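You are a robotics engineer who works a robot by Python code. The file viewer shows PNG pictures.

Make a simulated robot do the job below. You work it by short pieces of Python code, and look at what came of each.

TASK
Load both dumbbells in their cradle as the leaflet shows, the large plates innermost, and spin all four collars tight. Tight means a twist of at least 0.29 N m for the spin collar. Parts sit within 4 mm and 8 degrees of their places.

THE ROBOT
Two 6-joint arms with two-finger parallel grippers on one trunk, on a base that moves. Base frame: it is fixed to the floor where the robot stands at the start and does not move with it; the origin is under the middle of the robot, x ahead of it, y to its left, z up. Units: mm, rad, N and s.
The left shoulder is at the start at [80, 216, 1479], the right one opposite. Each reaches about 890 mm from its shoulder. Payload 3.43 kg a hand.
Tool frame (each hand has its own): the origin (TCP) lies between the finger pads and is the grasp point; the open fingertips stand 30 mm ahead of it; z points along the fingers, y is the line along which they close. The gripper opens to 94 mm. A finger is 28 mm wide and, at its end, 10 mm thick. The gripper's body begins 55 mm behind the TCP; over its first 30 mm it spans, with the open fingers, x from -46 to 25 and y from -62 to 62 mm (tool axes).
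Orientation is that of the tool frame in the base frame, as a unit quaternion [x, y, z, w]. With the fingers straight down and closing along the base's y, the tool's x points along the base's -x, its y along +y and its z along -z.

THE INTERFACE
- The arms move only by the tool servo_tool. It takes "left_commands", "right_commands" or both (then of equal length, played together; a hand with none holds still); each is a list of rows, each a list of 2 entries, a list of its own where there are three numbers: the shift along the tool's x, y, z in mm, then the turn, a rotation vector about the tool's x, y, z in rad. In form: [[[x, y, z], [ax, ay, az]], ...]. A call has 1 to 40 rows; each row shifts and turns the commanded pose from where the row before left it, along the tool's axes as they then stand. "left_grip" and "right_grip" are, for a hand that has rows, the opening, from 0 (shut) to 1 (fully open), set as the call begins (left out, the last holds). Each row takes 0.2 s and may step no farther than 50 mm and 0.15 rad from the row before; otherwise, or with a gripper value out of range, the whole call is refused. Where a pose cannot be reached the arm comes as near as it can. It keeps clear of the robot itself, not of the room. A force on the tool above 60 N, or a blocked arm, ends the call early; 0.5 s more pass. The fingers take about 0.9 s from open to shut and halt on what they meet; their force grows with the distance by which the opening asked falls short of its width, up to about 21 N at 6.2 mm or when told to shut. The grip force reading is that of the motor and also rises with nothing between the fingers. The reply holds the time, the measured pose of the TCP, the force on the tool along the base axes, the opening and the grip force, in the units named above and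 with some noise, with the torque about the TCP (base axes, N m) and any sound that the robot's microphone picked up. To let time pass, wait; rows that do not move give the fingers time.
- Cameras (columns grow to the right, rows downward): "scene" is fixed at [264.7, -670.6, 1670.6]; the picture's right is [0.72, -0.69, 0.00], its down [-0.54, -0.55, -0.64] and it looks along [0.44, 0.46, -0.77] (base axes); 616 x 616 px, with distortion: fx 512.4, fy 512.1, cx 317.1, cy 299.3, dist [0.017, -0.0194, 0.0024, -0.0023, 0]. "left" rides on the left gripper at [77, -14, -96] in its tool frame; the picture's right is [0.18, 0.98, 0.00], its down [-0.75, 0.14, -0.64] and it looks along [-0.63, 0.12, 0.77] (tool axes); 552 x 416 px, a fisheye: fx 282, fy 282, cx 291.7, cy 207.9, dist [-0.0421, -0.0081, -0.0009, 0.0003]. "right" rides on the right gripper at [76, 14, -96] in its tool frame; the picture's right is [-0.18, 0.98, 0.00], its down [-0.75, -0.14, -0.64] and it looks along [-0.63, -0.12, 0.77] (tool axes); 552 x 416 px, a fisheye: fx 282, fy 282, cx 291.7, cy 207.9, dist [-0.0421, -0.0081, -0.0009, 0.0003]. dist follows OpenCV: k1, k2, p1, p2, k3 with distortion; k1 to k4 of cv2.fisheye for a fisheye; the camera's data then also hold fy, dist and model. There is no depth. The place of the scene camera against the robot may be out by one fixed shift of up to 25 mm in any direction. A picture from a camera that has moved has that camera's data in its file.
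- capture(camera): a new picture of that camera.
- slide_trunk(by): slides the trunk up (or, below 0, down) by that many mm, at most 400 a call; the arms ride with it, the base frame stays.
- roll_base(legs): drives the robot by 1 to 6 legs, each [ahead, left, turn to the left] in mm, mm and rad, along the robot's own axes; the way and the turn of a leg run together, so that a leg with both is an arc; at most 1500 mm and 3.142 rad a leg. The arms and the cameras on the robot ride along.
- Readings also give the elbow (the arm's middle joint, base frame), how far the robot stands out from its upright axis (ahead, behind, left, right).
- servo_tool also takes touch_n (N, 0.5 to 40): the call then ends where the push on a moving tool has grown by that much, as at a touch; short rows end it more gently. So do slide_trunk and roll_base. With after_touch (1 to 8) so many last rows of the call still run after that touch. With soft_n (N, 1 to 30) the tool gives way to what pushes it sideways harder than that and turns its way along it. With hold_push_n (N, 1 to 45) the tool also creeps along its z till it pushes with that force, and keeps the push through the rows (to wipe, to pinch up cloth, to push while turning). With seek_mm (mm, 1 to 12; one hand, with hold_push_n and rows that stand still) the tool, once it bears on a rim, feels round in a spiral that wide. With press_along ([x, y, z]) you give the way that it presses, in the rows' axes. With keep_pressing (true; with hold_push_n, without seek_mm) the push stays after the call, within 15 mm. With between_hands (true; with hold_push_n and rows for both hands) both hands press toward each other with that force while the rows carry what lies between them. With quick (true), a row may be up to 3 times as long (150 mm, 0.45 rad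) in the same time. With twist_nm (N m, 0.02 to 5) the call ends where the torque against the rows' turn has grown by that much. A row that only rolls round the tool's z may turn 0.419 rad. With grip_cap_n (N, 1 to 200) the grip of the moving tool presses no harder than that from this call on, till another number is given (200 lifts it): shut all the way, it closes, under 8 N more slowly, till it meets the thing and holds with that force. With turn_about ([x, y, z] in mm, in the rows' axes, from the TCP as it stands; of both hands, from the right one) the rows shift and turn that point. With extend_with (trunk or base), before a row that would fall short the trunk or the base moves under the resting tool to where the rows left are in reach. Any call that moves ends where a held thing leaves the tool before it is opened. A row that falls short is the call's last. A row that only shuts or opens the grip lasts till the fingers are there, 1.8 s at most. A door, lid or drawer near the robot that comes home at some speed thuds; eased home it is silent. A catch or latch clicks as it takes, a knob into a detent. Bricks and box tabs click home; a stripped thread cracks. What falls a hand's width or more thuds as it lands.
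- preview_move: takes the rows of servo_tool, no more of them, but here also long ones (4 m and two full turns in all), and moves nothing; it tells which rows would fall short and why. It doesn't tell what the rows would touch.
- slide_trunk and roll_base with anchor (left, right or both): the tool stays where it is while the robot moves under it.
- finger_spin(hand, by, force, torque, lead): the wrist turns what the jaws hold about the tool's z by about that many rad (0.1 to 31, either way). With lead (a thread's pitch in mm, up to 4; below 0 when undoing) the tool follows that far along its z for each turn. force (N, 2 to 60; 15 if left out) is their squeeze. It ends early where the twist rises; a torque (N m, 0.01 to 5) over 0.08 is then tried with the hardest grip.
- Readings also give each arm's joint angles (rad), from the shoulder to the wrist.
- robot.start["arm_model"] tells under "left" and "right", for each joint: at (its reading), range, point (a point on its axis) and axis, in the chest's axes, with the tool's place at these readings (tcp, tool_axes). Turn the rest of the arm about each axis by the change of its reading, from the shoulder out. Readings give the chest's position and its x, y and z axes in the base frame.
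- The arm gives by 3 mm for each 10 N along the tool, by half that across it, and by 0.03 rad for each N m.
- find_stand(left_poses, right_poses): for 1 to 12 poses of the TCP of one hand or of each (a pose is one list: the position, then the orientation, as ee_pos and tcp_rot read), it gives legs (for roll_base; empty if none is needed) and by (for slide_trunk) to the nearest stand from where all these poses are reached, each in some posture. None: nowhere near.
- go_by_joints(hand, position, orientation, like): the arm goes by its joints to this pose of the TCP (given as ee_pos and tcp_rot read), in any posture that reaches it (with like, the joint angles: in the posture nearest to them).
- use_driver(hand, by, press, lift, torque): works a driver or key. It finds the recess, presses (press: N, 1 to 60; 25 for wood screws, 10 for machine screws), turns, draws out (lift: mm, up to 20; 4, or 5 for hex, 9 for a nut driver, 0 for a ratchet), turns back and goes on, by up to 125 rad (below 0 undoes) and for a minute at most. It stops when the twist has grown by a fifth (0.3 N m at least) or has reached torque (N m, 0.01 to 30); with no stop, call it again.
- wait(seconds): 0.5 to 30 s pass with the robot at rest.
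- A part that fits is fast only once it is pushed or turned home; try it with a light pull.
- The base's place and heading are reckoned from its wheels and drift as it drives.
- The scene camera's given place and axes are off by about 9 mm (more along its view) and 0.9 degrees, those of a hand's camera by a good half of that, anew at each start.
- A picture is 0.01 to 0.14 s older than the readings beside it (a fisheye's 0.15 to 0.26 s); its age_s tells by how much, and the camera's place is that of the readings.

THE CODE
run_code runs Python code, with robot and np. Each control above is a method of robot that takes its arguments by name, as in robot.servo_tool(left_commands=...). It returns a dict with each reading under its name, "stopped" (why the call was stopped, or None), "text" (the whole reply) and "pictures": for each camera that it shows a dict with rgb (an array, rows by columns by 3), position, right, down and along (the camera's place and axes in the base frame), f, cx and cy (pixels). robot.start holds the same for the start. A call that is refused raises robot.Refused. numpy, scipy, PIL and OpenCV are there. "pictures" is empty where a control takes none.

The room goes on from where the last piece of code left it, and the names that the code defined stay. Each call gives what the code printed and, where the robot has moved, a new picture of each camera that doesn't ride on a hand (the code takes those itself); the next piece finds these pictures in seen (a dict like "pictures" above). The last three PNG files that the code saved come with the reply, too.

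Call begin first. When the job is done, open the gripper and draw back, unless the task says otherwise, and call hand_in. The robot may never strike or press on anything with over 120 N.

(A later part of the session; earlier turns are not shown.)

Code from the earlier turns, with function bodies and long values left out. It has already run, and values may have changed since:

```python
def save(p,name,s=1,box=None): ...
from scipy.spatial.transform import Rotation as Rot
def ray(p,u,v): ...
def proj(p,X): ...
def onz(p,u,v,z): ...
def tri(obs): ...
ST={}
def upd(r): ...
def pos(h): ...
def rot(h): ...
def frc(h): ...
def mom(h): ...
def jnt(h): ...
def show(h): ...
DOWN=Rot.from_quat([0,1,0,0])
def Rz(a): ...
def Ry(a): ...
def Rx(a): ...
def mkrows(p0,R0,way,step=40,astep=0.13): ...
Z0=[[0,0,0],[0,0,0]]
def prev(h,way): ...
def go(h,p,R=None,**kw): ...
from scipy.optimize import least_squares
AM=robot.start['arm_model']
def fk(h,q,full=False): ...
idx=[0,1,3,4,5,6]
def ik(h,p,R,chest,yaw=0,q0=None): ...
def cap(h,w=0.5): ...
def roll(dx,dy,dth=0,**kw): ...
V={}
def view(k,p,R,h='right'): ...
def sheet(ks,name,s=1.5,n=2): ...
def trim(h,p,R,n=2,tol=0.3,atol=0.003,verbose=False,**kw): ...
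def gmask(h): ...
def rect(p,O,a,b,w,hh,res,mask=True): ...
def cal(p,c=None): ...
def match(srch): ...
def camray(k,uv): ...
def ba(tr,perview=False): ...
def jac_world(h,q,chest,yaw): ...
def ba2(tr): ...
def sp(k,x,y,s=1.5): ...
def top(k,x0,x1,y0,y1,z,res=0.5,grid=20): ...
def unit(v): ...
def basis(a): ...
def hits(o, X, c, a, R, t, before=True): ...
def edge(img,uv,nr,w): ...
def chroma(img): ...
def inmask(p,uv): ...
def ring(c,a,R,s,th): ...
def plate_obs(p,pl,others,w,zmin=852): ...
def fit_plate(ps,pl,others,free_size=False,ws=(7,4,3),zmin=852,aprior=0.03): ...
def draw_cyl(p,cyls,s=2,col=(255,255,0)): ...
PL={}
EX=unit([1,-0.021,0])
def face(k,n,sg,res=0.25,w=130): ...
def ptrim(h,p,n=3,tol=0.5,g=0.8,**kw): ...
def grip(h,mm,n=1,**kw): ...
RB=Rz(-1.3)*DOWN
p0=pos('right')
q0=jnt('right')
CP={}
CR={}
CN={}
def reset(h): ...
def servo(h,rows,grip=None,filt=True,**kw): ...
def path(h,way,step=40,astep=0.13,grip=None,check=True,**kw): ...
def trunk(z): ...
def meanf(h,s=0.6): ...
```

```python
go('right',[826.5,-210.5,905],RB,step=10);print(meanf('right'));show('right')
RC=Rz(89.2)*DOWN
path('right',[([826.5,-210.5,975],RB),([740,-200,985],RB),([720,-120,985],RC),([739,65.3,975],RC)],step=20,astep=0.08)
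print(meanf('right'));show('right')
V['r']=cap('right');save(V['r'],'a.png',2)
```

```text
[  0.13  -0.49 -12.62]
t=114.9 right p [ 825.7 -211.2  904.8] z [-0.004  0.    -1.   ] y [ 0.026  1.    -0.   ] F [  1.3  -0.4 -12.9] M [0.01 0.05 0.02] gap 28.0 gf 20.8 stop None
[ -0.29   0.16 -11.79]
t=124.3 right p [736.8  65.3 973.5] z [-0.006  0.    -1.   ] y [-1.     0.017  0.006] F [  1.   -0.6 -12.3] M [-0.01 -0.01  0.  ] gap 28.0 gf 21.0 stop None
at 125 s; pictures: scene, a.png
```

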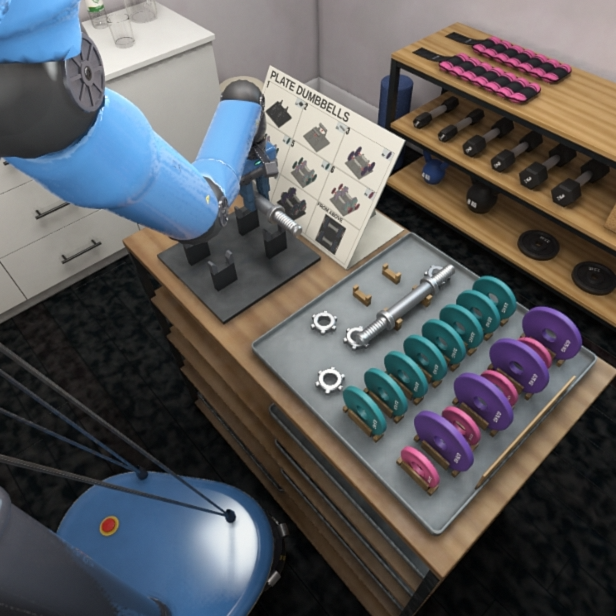

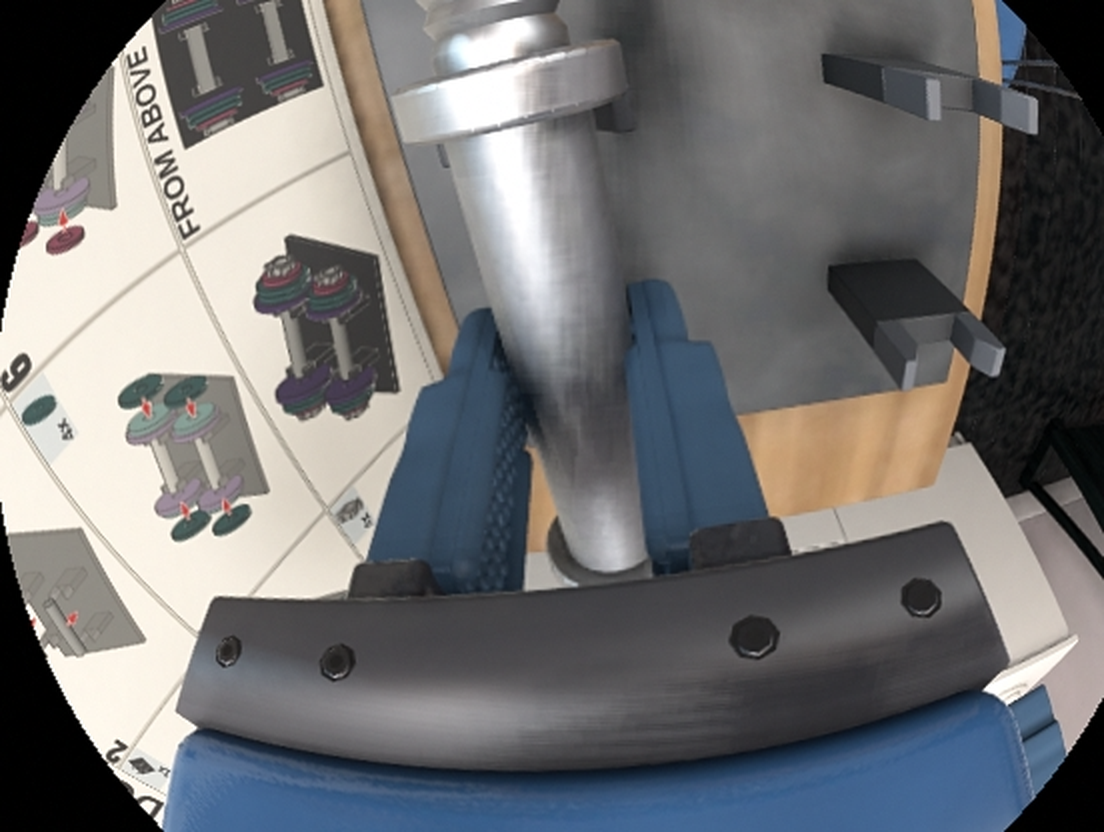

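```python
go('right',[739,65.3,945],RC,step=10);show('right')
V['s']=cap('right');save(V['s'],'a.png',2)
r=go('right',[739,65.3,895],RC,step=2,touch_n=5);show('right');print(meanf('right'))
V['t']=cap('right');save(V['t'],'b.png',2)
```

```text
t=125.8 right p [739.5  65.6 945.1] z [-0.006  0.    -1.   ] y [-1.     0.017  0.006] F [  0.4  -0.1 -12.8] M [0.01 0.   0.03] gap 28.0 gf 20.6 stop None
STOPPED stopped in row 16 (right hand): the force on the tool changed by as much as was asked; the commanded pose now lies on the row's line, as far along as the tool got
t=130.0 right p [737.7  64.2 919.6] z [-0.006  0.    -1.   ] y [-1.     0.013  0.006] F [  2.1  -0.4 -12.7] M [-0.03 -0.02 -0.19] gap 28.0 gf 20.9 stop stopped in row 16 (right hand): the force on the tool changed by as much as was asked; the commanded pose now lies on the row's line, as far along as the tool got
[  2.02  -0.53 -11.91]
at 131 s; pictures: scene, a.png, b.png
```

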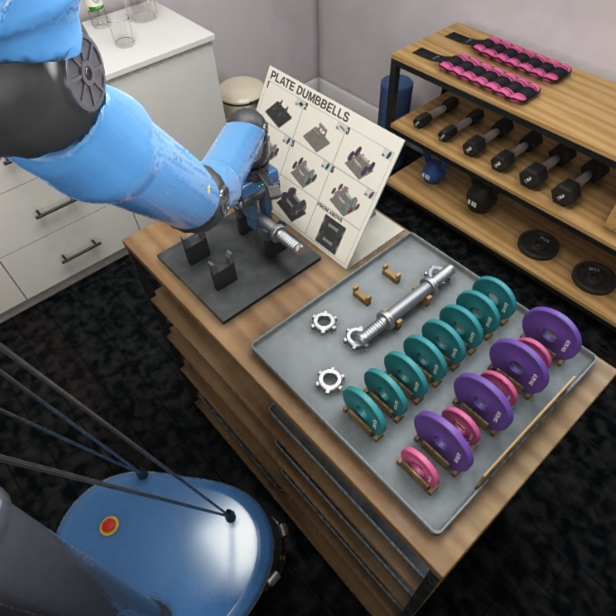

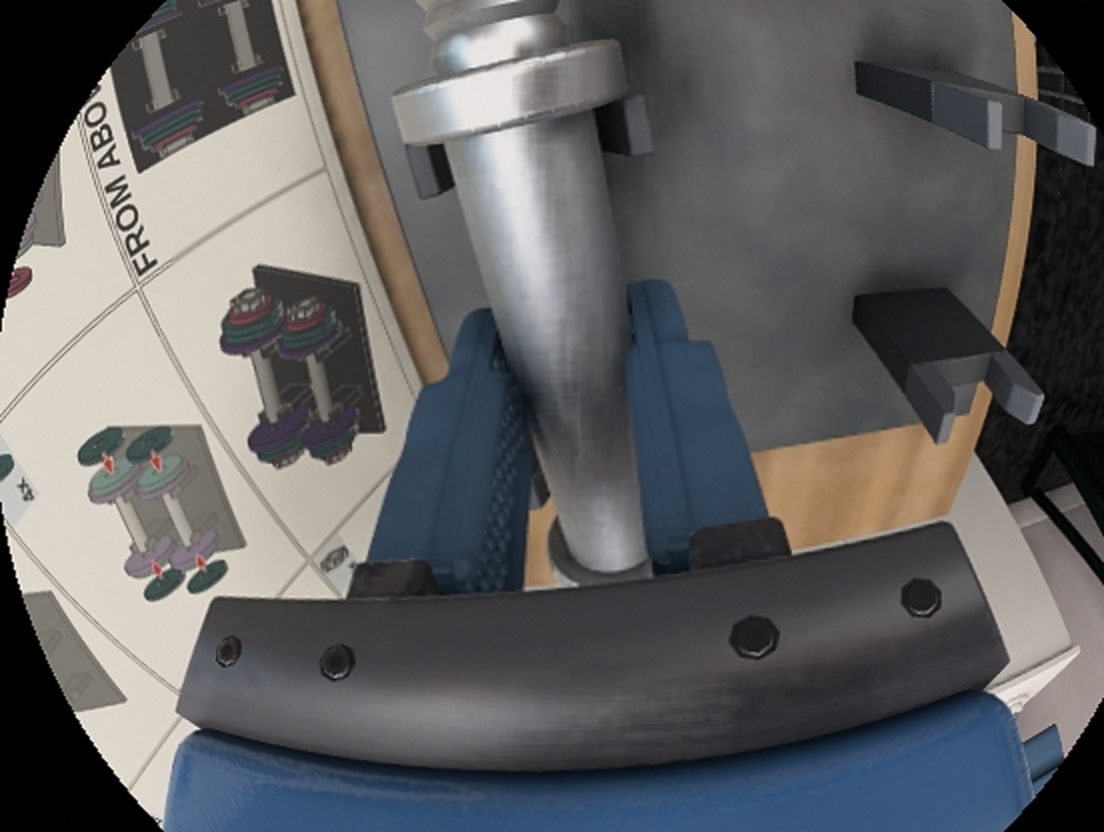

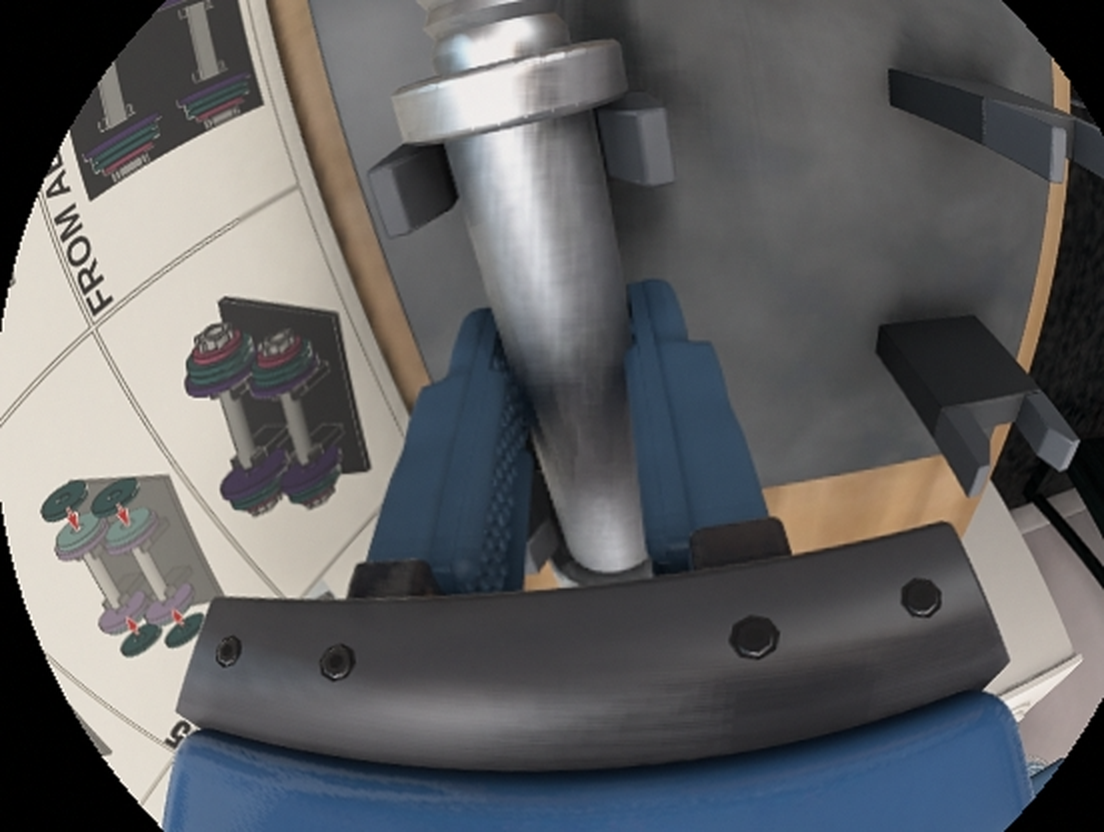

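```python
RC2=Rz(88.6)*DOWN
go('right',[738.8,64.8,919.6],RC2);print(meanf('right'));show('right')
for i in range(12):
    p=CP['right']+[0,0,-2];go('right',p,RC2,check=False);f=meanf('right',0.5);print(pos('right'),f,mom('right'))
    if f[2]>-3:break
```

```text
[  0.17   0.56 -10.53]
t=133.0 right p [739.4  66.3 920. ] z [ 0.006 -0.    -1.   ] y [-1.     0.02  -0.006] F [  1.1  -0.5 -10.8] M [ 0.13  0.01 -0.02] gap 28.0 gf 21.1 stop None
[739.3  66.3 920. ] [ 0.94 -0.55 -7.8 ] [-0.01  0.    0.  ]
[739.2  66.3 920. ] [ 1.99 -1.38 -2.35] [-0.04 -0.08 -0.02]
at 135 s; pictures: scene
```

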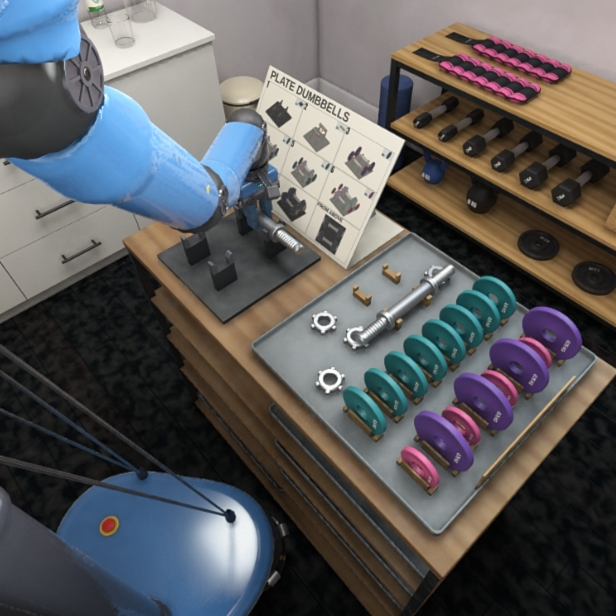

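```python
grip('right',55);show('right');reset('right')
go('right',[739,65,1000],RC,step=15);show('right')
V['u']=cap('right');save(V['u'],'a.png',2);save(top('u',560,820,-100,220,906),'b.png')
```

```text
t=137.1 right p [735.7  65.1 917.9] z [ 0.003 -0.003 -1.   ] y [-1.     0.02  -0.003] F [-0.5  0.1 -0.3] M [ 0.04 -0.02  0.  ] gap 54.7 gf 0.0 stop None
t=138.7 right p [743.   65.  997.3] z [-0.003  0.009 -1.   ] y [-1.     0.018  0.003] F [-0.1 -0.2  0.3] M [-0.01  0.01 -0.04] gap 54.7 gf 0.1 stop None
at 139 s; pictures: scene, a.png, b.png
```

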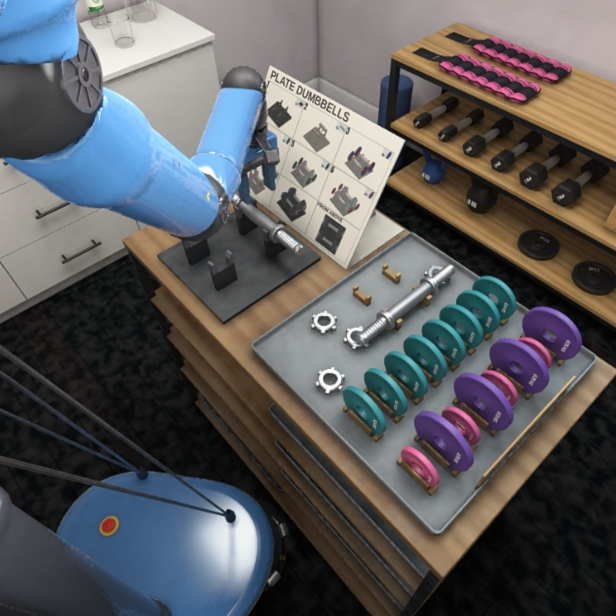

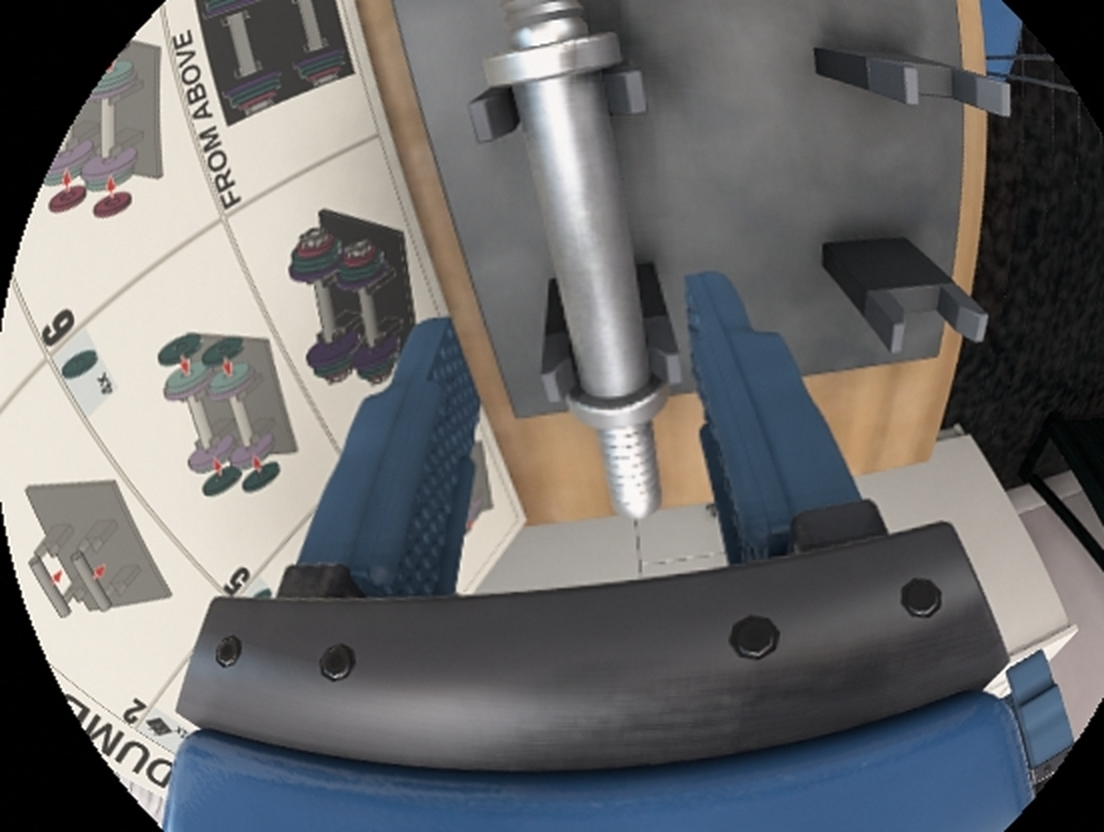

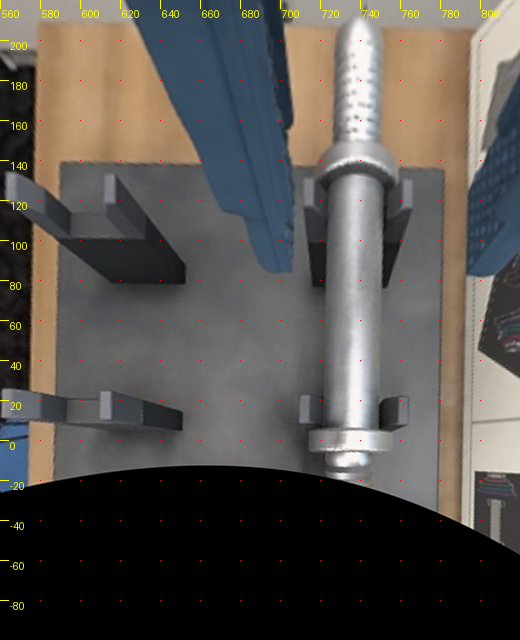

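```python
CP['right']=np.array([741.,65,998.5])
path('right',[([740,-120,1000],RC),([825,-294.5,960],RB),([825,-294.5,925],RB)],grip=50/94,step=30);show('right')
go('right',[825,-294.5,873],RB,touch_n=6);show('right')
r=grip('right',0);show('right');print(meanf('right'))
V['q2']=cap('right');save(V['q2'],'a.png',1.5)
assert 26<ST['right_finger_gap']<30
go('right',[825,-294.5,905],RB,step=10);print(meanf('right'));show('right')
path('right',[([825,-294.5,975],RB),([740,-220,990],RB),([680,-140,990],RC2),([599,67.5,985],RC2),([599,67.5,945],RC2)],step=20,astep=0.08)
print(meanf('right'));show('right')
V['r2']=cap('right');save(V['r2'],'b.png',1.5)
```

```text
t=144.1 right p [ 825.5 -293.3  923.7] z [ 0.002 -0.002 -1.   ] y [ 0.026  1.    -0.002] F [0.2 0.1 0.3] M [ 0.    0.01 -0.01] gap 50.2 gf 0.1 stop None
t=146.5 right p [ 825.  -293.3  871.6] z [ 0.004 -0.002 -1.   ] y [ 0.026  1.    -0.002] F [ 0.3  0.1 -0.7] M [ 0.04  0.   -0.05] gap 50.2 gf 0.1 stop None
t=147.5 right p [ 824.5 -296.1  870.8] z [-0.    -0.004 -1.   ] y [ 0.022  1.    -0.004] F [ 0.3 -6.9  0.4] M [-0.06 -0.12  0.1 ] gap 28.2 gf 21.3 stop None
[ 0.11 -6.39  0.04]
[ -0.21   0.23 -12.22]
t=150.9 right p [ 825.9 -293.7  905. ] z [-0.006  0.    -1.   ] y [ 0.026  1.    -0.   ] F [ -0.6   0.2 -11.9] M [-0.03  0.01 -0.01] gap 28.2 gf 20.8 stop None
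[ -0.51   0.3  -12.48]
t=161.9 right p [599.8  68.1 945.5] z [-0.003  0.    -1.   ] y [-1.     0.028  0.003] F [ -0.1   0.  -13.5] M [0.   0.01 0.02] gap 28.2 gf 20.9 stop None
at 162 s; pictures: scene, a.png, b.png
```

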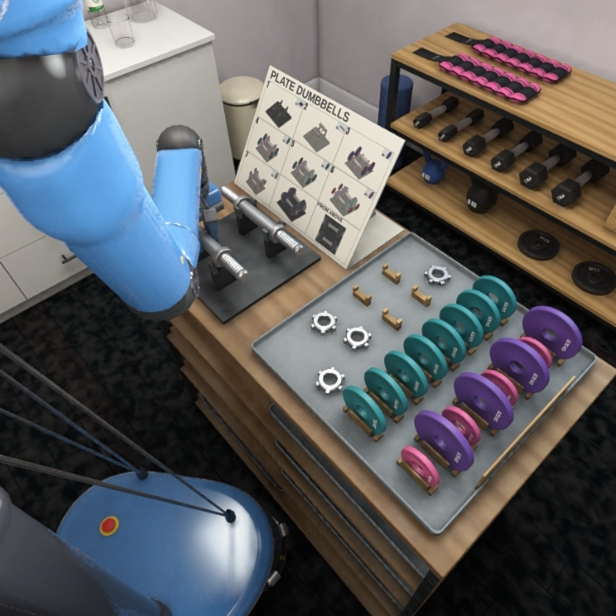

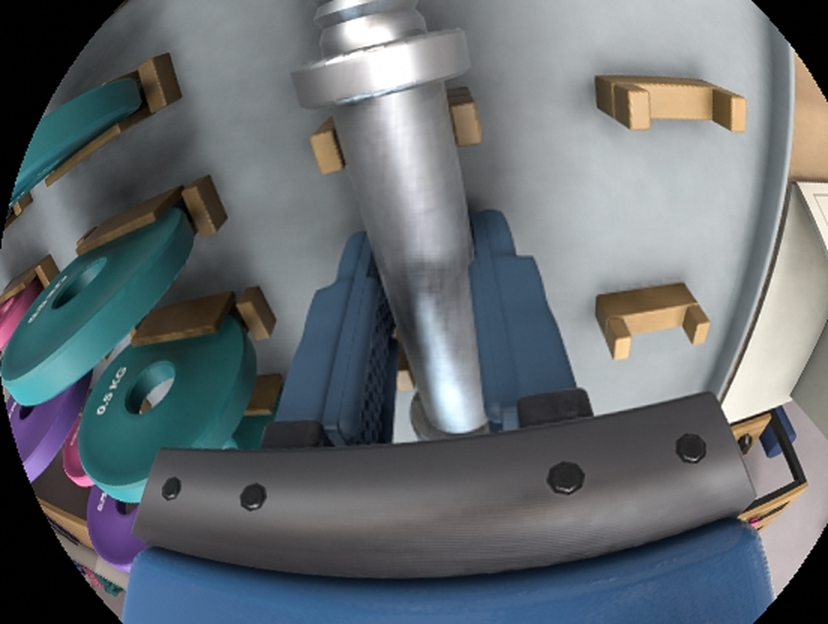

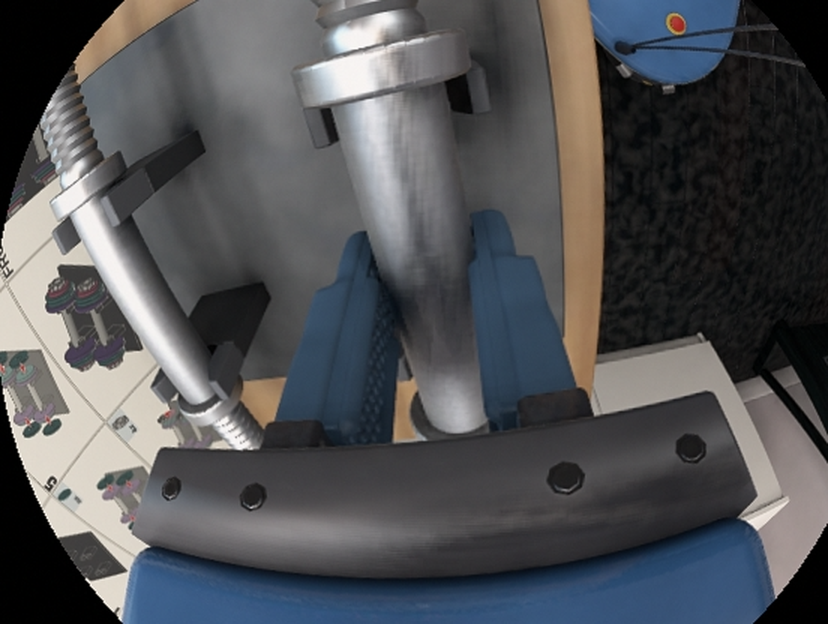

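```python
r=go('right',[599,67.5,924],RC2,step=2,touch_n=5);show('right')
for i in range(12):
    p=CP['right']+[0,0,-2];go('right',p,RC2,check=False);f=meanf('right',0.5);print(pos('right'),f,mom('right'))
    if f[2]>-3 or np.abs(f[:2]).max()>8:break
V['t2']=cap('right');save(V['t2'],'b.png',1.5)
```

```text
t=165.1 right p [598.9  68.6 924.2] z [-0.001 -0.001 -1.   ] y [-1.     0.023  0.001] F [  0.3  -0.5 -12.2] M [0.02 0.02 0.  ] gap 28.2 gf 21.2 stop None
[600.6  67.7 922.6] [ -0.49  -0.15 -12.49] [-0.02  0.06  0.04]
[598.1  67.8 918.9] [ -0.11  -0.16 -12.53] [ 0.   -0.01 -0.01]
[598.6  67.4 917.8] [ -0.4   -0.01 -12.07] [ 0.    0.03 -0.01]
[600.   66.1 917.4] [-0.67 -0.46 -9.86] [-0.1   0.01  0.04]
[599.6  66.2 917.4] [ 0.27  0.54 -5.18] [-0.13  0.01 -0.07]
[599.5  66.2 917.4] [0.97 0.97 0.73] [-0.01  0.02 -0.03]
at 171 s; pictures: scene, b.png
```

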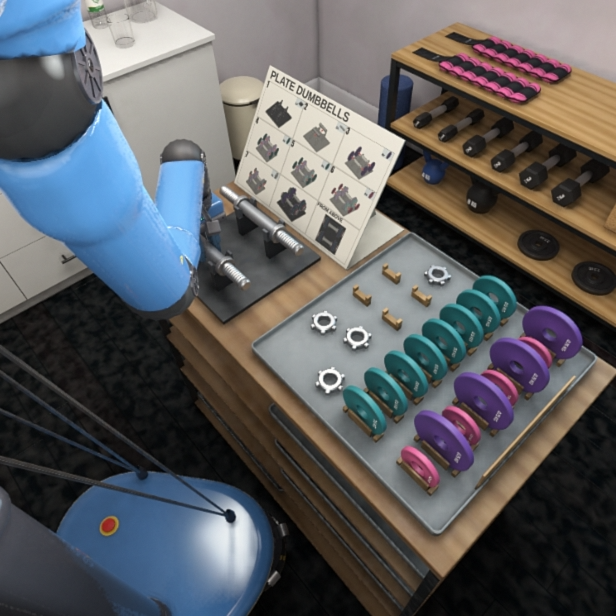

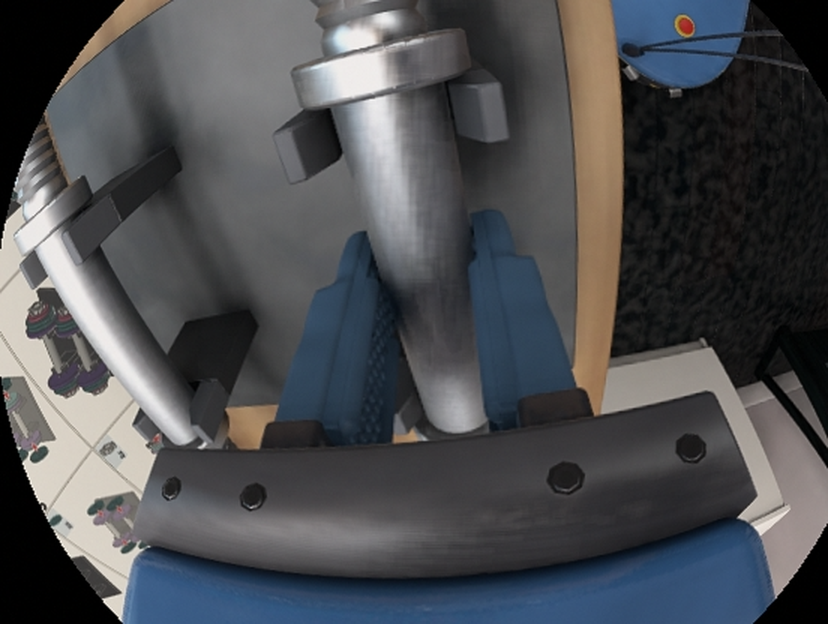

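```python
grip('right',55);show('right')
go('right',[599,67.5,1000],RC2,step=15);show('right')
grip('right',94)
view('v1',[670,-20,1000],Rz(90)*DOWN)
view('v2',[670,-80,990],Rz(90)*Ry(-20)*DOWN)
view('v3',[670,130,1000],Rz(90)*Ry(15)*DOWN)
view('v4',[670,130,1000],Rz(-90)*DOWN)
view('v5',[670,-50,1000],Rz(0)*DOWN)
view('v6',[660,170,1000],Rz(0)*DOWN)
ks=[k for k in V if k[0]=='v']
sheet(ks,'a.png')
save(np.hstack([top(k,570,770,-100,230,905,0.6) for k in ks]),'b.png')
```

```text
t=173.6 right p [598.7  64.7 916.6] z [-0.001 -0.004 -1.   ] y [-1.     0.025  0.001] F [-0.3  0.5 -0.7] M [-0.01  0.    0.01] gap 55.0 gf 0.0 stop None
t=175.2 right p [597.9  68.1 997. ] z [ 0.  0. -1.] y [-1.     0.023  0.   ] F [-0.8 -0.1 -0.2] M [0.01 0.04 0.02] gap 55.0 gf 0.0 stop None
v1 [0.1 0.5 2. ] [-0.081  0.081  0.162] [137.6, -151.6, 1501.8]
v2 [-0.8 -0.3  0.5] [-0.13  -0.014  0.08 ] [137.4, -151.8, 1501.8]
v3 [ 0.4  1.7 -2.2] [ 0.137  0.07  -0.091] [137.1, -152.1, 1501.7]
v4 [-1.2  1.6 -1.9] [ 0.243 -0.243  0.486] [137.1, -152.2, 1501.7]
v5 [-0.7  2.  -2.3] [0. 0. 0.] [137.1, -152.3, 1501.7]
v6 [-0.1  0.6 -3.6] [ 0.    -0.115  0.   ] [136.3, -151.9, 1503.0]
at 194 s; pictures: scene, a.png, b.png
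```

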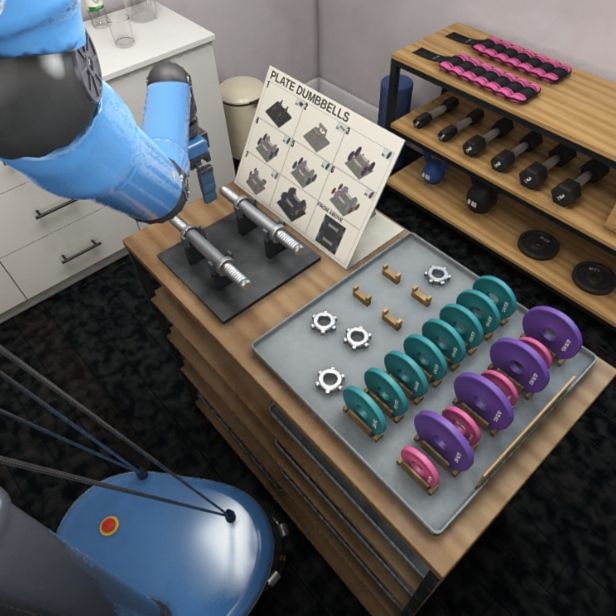

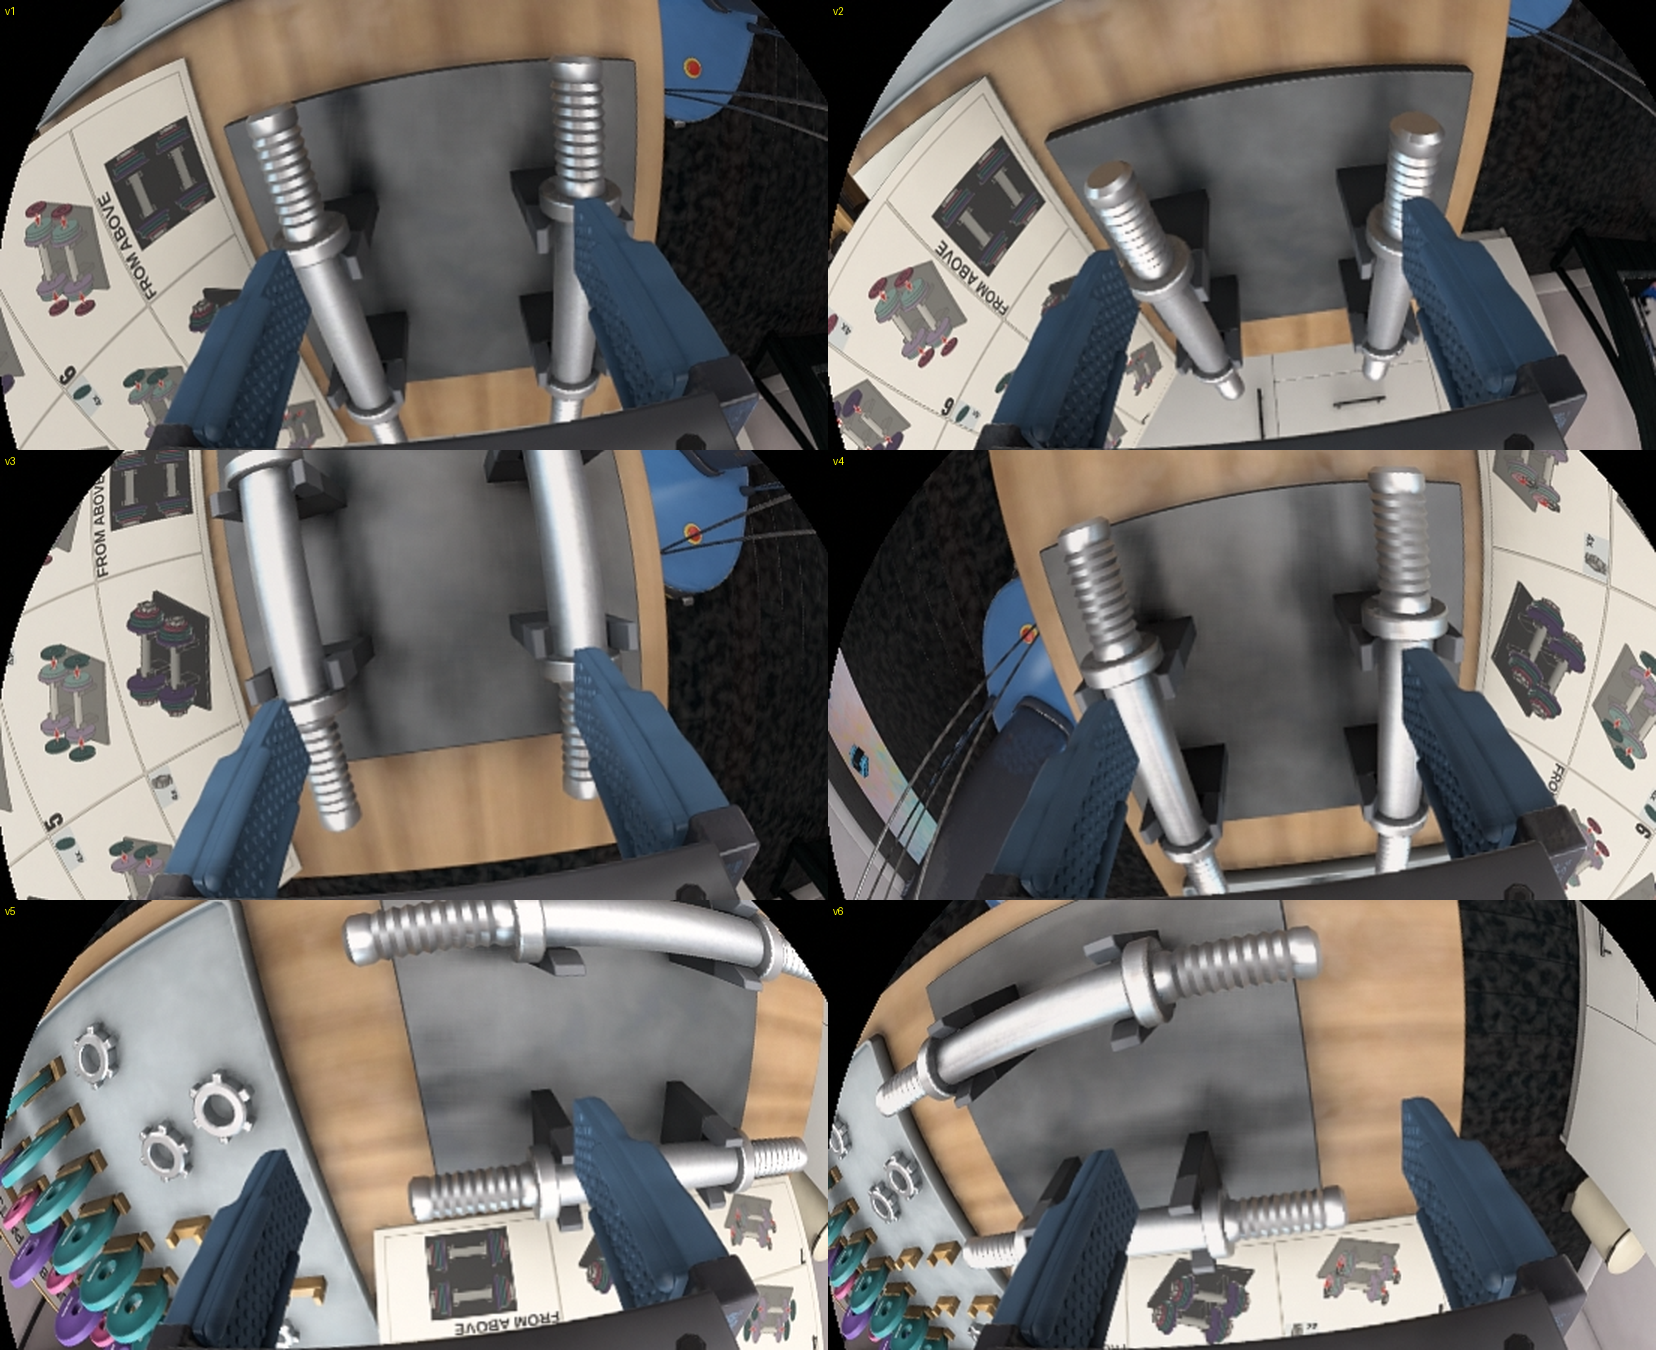

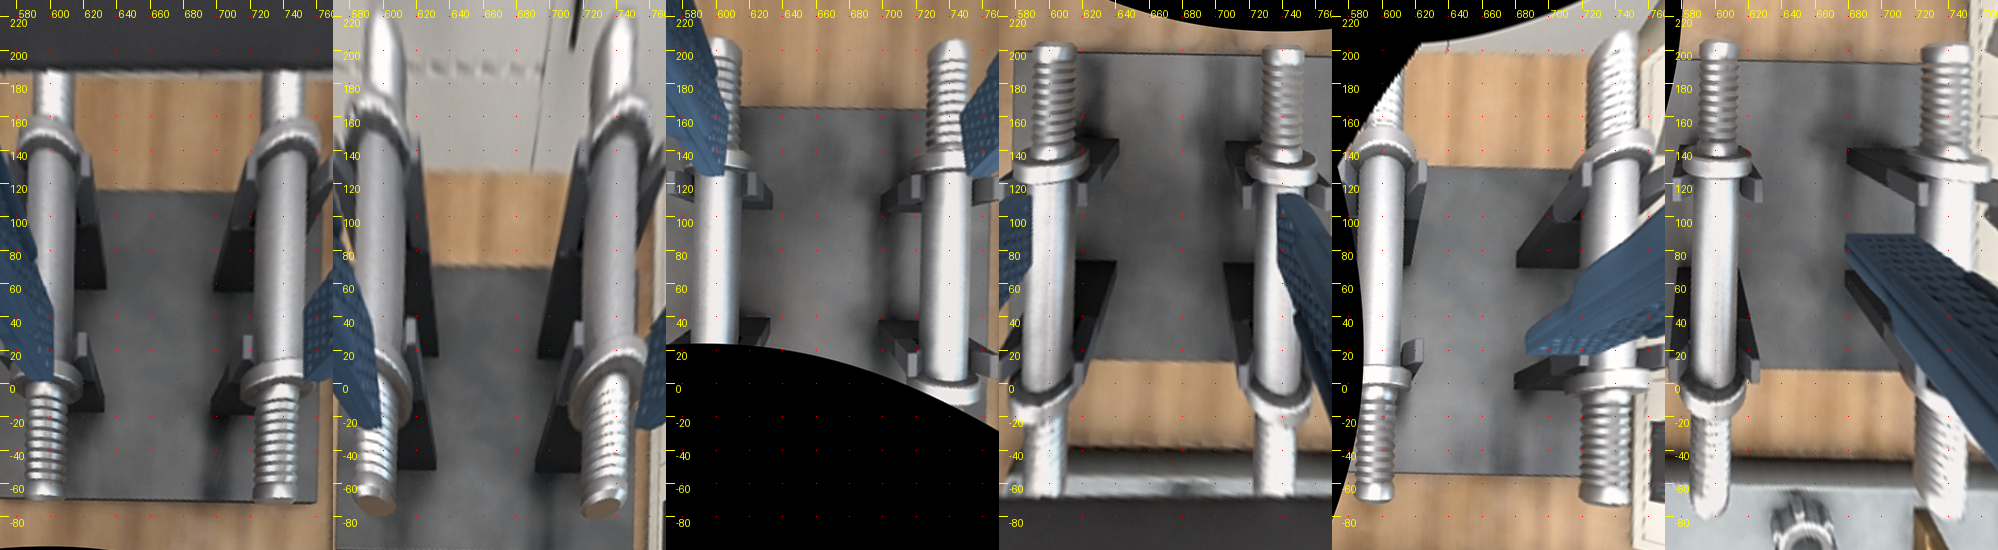

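```python
def sil(o,c,a,R,s):
    C=c+np.outer(s,a);D=o-C;D-=np.outer(D@a,a);d=np.linalg.norm(D,axis=1)[:,None];u=D/d;w=np.cross(a,u);k=R/d
    return np.r_[C+R*(k*u+np.sqrt(1-k*k)*w),C+R*(k*u-np.sqrt(1-k*k)*w)]
def fit_bar(ps,b,segs,ws=(5,3,2.5),fixz=False):
    Rs=[s[2] for s in segs]
    for w in ws:
        ob=[]
        for p in ps:
            o=np.array(p['position'])
            for j,(s0,s1,R) in enumerate(segs):
                s=np.arange(s0,s1,2.);X=sil(o,b['c'],b['a'],Rs[j],s);uv=proj(p,X);tg=proj(p,X+b['a'])-uv;ln=np.linalg.norm(tg,axis=1);nr=np.c_[tg[:,1],-tg[:,0]]/ln[:,None]
                ok=inmask(p,uv)&(ln>.9)
                if ok.sum()<4:continue
                off,g=edge(p['rgb'],uv[ok],nr[ok],w);ok[ok]=g>15;off=off[g>15]
                ob.append((p,j,s,ok,uv[ok]+off[:,None]*nr[ok],nr[ok]))
        e1,e2=basis(b['a'])
        def un(x): return b['c']+x[0]*e1+x[1]*e2,unit(b['a']+x[2]*e1+x[3]*e2)
        def f(x):
            c,a=un(x);return np.concatenate([np.sum((proj(p,sil(np.array(p['position']),c,a,Rs[j]+x[4+j],s)[ok])-uv)*nr,1) for p,j,s,ok,uv,nr in ob if ok.any()]+[x[4:],[x[1]*(100 if fixz else .1),x[3]*(1e4 if fixz else 30)]])
        r=least_squares(f,np.zeros(4+len(segs)),loss='soft_l1',f_scale=.7);b['c'],b['a']=un(r.x);Rs=list(np.array(Rs)+r.x[4:])
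    return np.array(Rs),len(r.fun),np.median(np.abs(r.fun))
BAR={'N':dict(c=np.array([598,66.5,905.]),a=unit([.018,1,0])),'F':dict(c=np.array([738,65.2,905.]),a=unit([.018,1,0]))}
SEG=[(-35,35,14),(-133,-80,11.5),(80,133,11.5)]
for n,b in BAR.items():
    print(n,fit_bar([cal(V[k]) for k in ks],b,SEG),b,b['c']-137.5*b['a'],b['c']+137.5*b['a'])
    for k in ks:
        b2=dict(b);fit_bar([cal(V[k])],b2,SEG,fixz=True);print('  ',k,b2['c'][0].round(1),(b2['c']-137.5*b2['a'])[0].round(1),(b2['c']+137.5*b2['a'])[0].round(1))
# finger profile in the tool frame
p=cal(V['r']);Ri=p['tR'].inv()
def toolcam(p):
    p=cal(p);Ri=p['tR'].inv();q=dict(p);q['position']=Ri.apply(p['position']-p['tp'])
    for k in('right','down','along'):q[k]=Ri.apply(p[k])
    return q
tc=toolcam(V['r']);print(tc['position'])
im=rect(tc,np.array([14,-60,-70.]),np.array([0,1,0.]),np.array([0,0,1.]),600,550,.2,False)
for y in range(-60,60,10):
    for z in range(-70,40,10): im[int((z+70)*5):int((z+70)*5)+2,int((y+60)*5):int((y+60)*5)+2]=(255,255,0) if y and z else (255,0,0)
save(im,'a.png',1.5)
```

```text
N (array([13.898, 11.1  , 11.581]), 347, np.float64(0.5848081111395976)) {'c': array([599.062,  66.48 , 902.535]), 'a': array([ 0.027,  1.   , -0.006])} [595.301 -70.966 903.369] [602.823 203.926 901.702]
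   v1 600.4 596.4 604.4
   v2 600.5 594.9 606.1
   v3 599.5 596.3 602.7
   v4 601.1 598.2 604.1
   v5 598.3 594.8 601.7
   v6 599.5 596.4 602.5
F (array([13.969, 11.653, 11.804]), 314, np.float64(0.3412645761566101)) {'c': array([738.211,  65.193, 901.383]), 'a': array([0.02 , 1.   , 0.007])} [735.502 -72.277 900.431] [740.921 202.663 902.334]
   v1 738.6 734.5 742.6
   v2 734.0 734.4 733.7
   v3 736.6 734.2 739.1
   v4 738.1 735.0 741.2
   v5 739.1 737.2 741.0
   v6 738.7 736.7 740.7
[ 71.956  14.405 -87.441]
at 194 s; pictures: a.png
```

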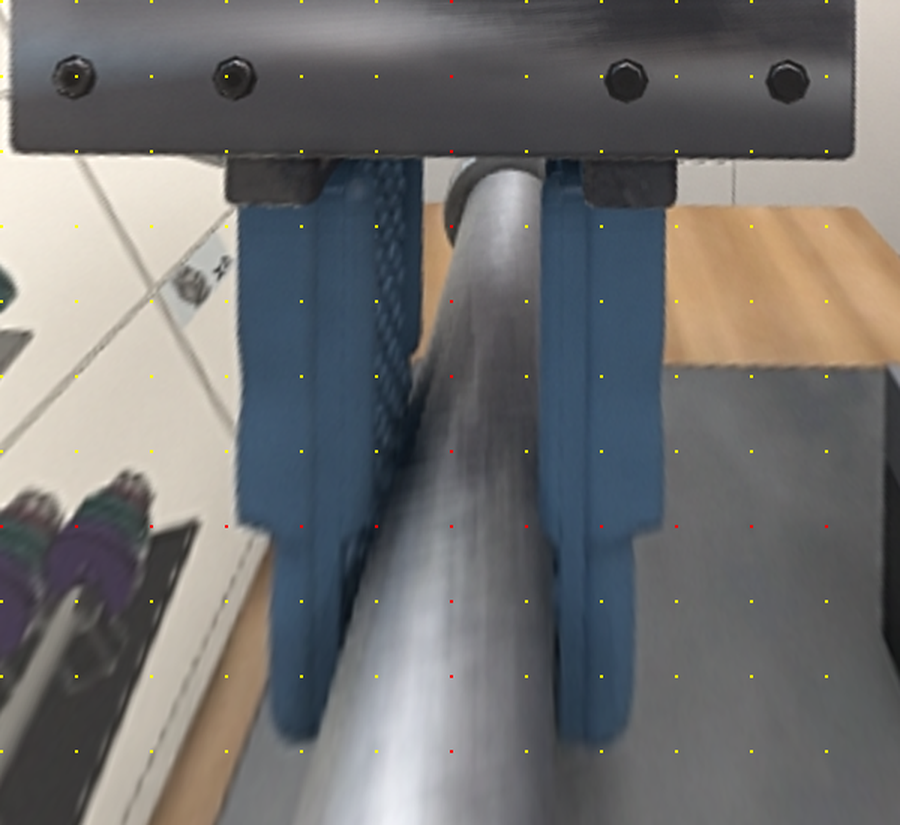

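```python
for n,q in PL.items():
    i=int(n[1])
    if n[0]=='T': q['c']=np.array([578.9+52.2*i,-407.2-1.03*i,872.6]);q['R']=47.5;q['t']=5.5
    elif n[0]=='U': j=2*i+1;q['c']=np.array([576.4+52.2*j,-532.0-1.18*j,881.]);q['R']=56.;q['t']=6.
    else: j=2*i;q['c']=np.array([576.4+52.2*j,-531.6-1.18*j,863.3]);q['R']=37.;q['t']=5.
    q['a']=EX.copy()
BAR['N']=dict(c=np.array([599.2,66.5,902.]),a=unit([.025,1,0]));BAR['F']=dict(c=np.array([738.2,65.2,902.]),a=unit([.021,1,0]))
RP=Rz(-91.2)*DOWN
def feas(h,p,R,zc,marg=.04):
    ch=[*ST['chest position'][:2],zc];yaw=np.degrees(ST['robot x, y, heading'][2])
    sh=np.array(ch)+Rz(yaw).apply(AM[h]['point'][1]);w=np.array(p)-R.apply([0,0,205])
    if np.linalg.norm(w-sh)>676: return None
    q,e=ik(h,p,R,ch,yaw,q0=[0,.5,0,1.5,0,-1.5,0])
    rg=np.array(AM[h]['range'])[idx]
    if e>.5 or (q[idx]<rg[:,0]+marg).any() or (q[idx]>rg[:,1]-marg).any(): return None
    if fk(h,q,True)[2][3][2]+zc<1040: return None
    return q
def zr(h,p,R):
    ok=[z for z in range(1125,1510,25) if feas(h,p,R,z) is not None];return (ok[0],ok[-1]) if ok else None
for n in ['U0','U1','U2','U3','T0','T1','T4','T7','K0','K3']:
    c=PL[n]['c'];g={'U':54,'T':47,'K':46}[n[0]];print(n,zr('right',c+[0,0,g],RP),zr('right',[*c[:2],985],RP),zr('right',[*c[:2],1040],RP))
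for p in([596,-90],[603,225],[735,-90],[741,225],[670,65],[700,-250]): print(p,[zr('right',[*p,z],DOWN) for z in(948,1000,1045)])
go('left',[330,520,1040],Rz(60)*DOWN);show('left')
```

```text
U0 (1425, 1500) (1475, 1500) None
U1 (1375, 1500) (1425, 1500) (1500, 1500)
U2 (1325, 1500) (1375, 1500) (1425, 1500)
U3 (1125, 1250) (1175, 1300) (1225, 1350)
T0 (1425, 1500) (1475, 1500) None
T1 (1425, 1500) (1475, 1500) None
T4 (1375, 1500) (1425, 1500) (1500, 1500)
T7 (1225, 1350) (1275, 1425) (1350, 1475)
K0 (1425, 1500) (1475, 1500) None
K3 (1250, 1375) (1300, 1450) (1350, 1500)
[596, -90] [(1450, 1500), (1500, 1500), None]
[603, 225] [(1325, 1500), (1375, 1500), (1425, 1500)]
[735, -90] [(1425, 1500), (1475, 1500), (1500, 1500)]
[741, 225] [(1200, 1350), (1250, 1400), (1300, 1425)]
[670, 65] [(1400, 1500), (1450, 1500), (1500, 1500)]
[700, -250] [(1425, 1500), (1500, 1500), None]
t=195.5 left p [ 329.2  520.8 1038.1] z [-0.001  0.002 -1.   ] y [-0.865  0.502  0.002] F [ 0.1 -0.3 -0.6] M [-0.05  0.    0.02] gap 93.8 gf 0.0 stop None
at 195 s; pictures: scene
```

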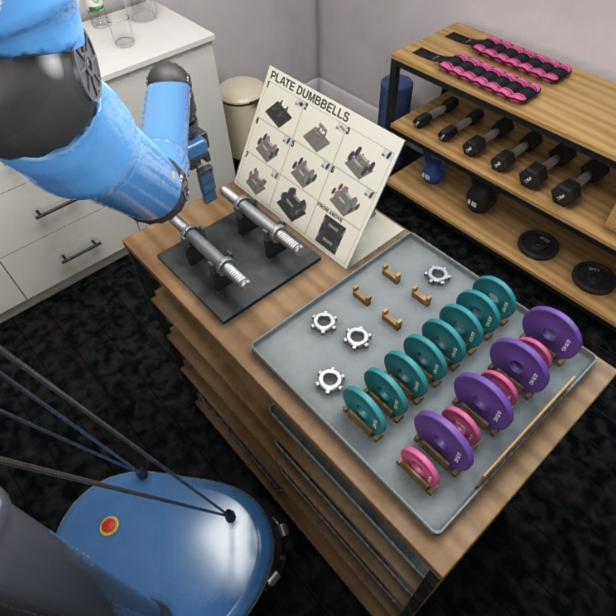

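```python
_pt=np.array(AM['right']['point']);_d1=_pt[3]-_pt[1];_d2=_pt[5]-_pt[3]
LA=np.linalg.norm(_d1);LB=np.linalg.norm(_d2);B0=np.arctan2(_d2[2],np.hypot(*_d2[:2]))
def vok(h,p,zc,marg=.05,reach=674):
    yaw=np.degrees(ST['robot x, y, heading'][2]);sh=np.array([*ST['chest position'][:2],zc])+Rz(yaw).apply(AM[h]['point'][1])
    w=np.array(p)+[0,0,205]-sh;d=np.hypot(*w[:2]);r=np.linalg.norm(w)
    if r>reach or r<230: return False
    el=np.arctan2(w[2],d);a1=el-np.arccos((LA**2+r*r-LB**2)/(2*LA*r));a2=el+np.arccos((LB**2+r*r-LA**2)/(2*LB*r))
    return (1.89962+(a2-B0)<2.007-marg) and (sh[2]+LA*np.sin(a1)>1040)
ZS=np.arange(1150,1506,5)
def vpath(h,way,step=20,astep=0.08,grip=None,endpts=(),**kw):
    # path with an upright tool; slides the trunk under the resting tool where needed
    pts=[];p=CP[h];Rc=CR[h]
    for p1,R1 in way:
        p1=np.array(p1,float);R1=Rc if R1 is None else R1;dv=(Rc.inv()*R1).as_rotvec();n=int(max(1,np.ceil(np.linalg.norm(p1-p)/step),np.ceil(np.linalg.norm(dv)/astep)))
        pts+=[(p+(p1-p)*(i+1)/n,Rc*Rot.from_rotvec(dv*(i+1)/n)) for i in range(n)];p=p1;Rc=R1
    N=len(pts);allp=[q[0] for q in pts]+[np.array(e,float) for e in endpts]
    for q in allp:
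        if not any(vok(h,q,z) for z in ZS): raise RuntimeError(f'unreachable {q}')
    def run(i,z):
        j=i
        while j<len(allp) and vok(h,allp[j],z): j+=1
        return j
    i=0
    while True:
        zc=ST['chest position'][2];j=run(i,zc)
        if j==len(allp) and i>=N: break
        if j<=i or i>=N:
            c=[(run(i,z),z) for z in ZS if vok(h,CP[h],z,.02,680)];best=max(x[0] for x in c)
            if best<=i: raise RuntimeError('stuck')
            zs=[z for x,z in c if x==best];z=zs[len(zs)//2] if zs[-1]<1505 else zs[(3*len(zs))//4]
            r=upd(robot.slide_trunk(by=float(z-zc),anchor=h))
            if r['stopped']: raise RuntimeError(r['stopped'])
            reset('left' if h=='right' else 'right');CN[h]=1;CP[h]=pos(h)
            j=run(i,ST['chest position'][2]);j=max(j,best)
            if i>=N: break
        j=min(j,N);rows=mkrows(CP[h],CR[h],pts[i:j],step+5,astep+.02)
        for k in range(0,len(rows),40):
            r=servo(h,rows[k:k+40],grip,**kw)
            if r['stopped']: raise RuntimeError(r['stopped'])
        i=j
        if i>=N and run(i,ST['chest position'][2])==len(allp): break
GD={'U':54,'T':47,'K':46}
c=PL['U1']['c']
vpath('right',[([740,100,1040],DOWN),([780,-150,1040],DOWN),([780,-420,1040],RP),([*c[:2],1000],RP)],step=30,astep=.12,grip=32/94,endpts=[c+[0,0,54]]);show('right')
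V['w']=cap('right');save(draw_cyl(cal(V['w']),PL.values(),2),'a.png')
```

```text
t=202.5 right p [ 733.5 -536.3  998.2] z [-0.001  0.001 -1.   ] y [ 1.    -0.016 -0.001] F [-0.2 -1.   0.3] M [ 0.01 -0.02  0.02] gap 32.0 gf 0.1 stop None
at 203 s; pictures: scene, a.png
```

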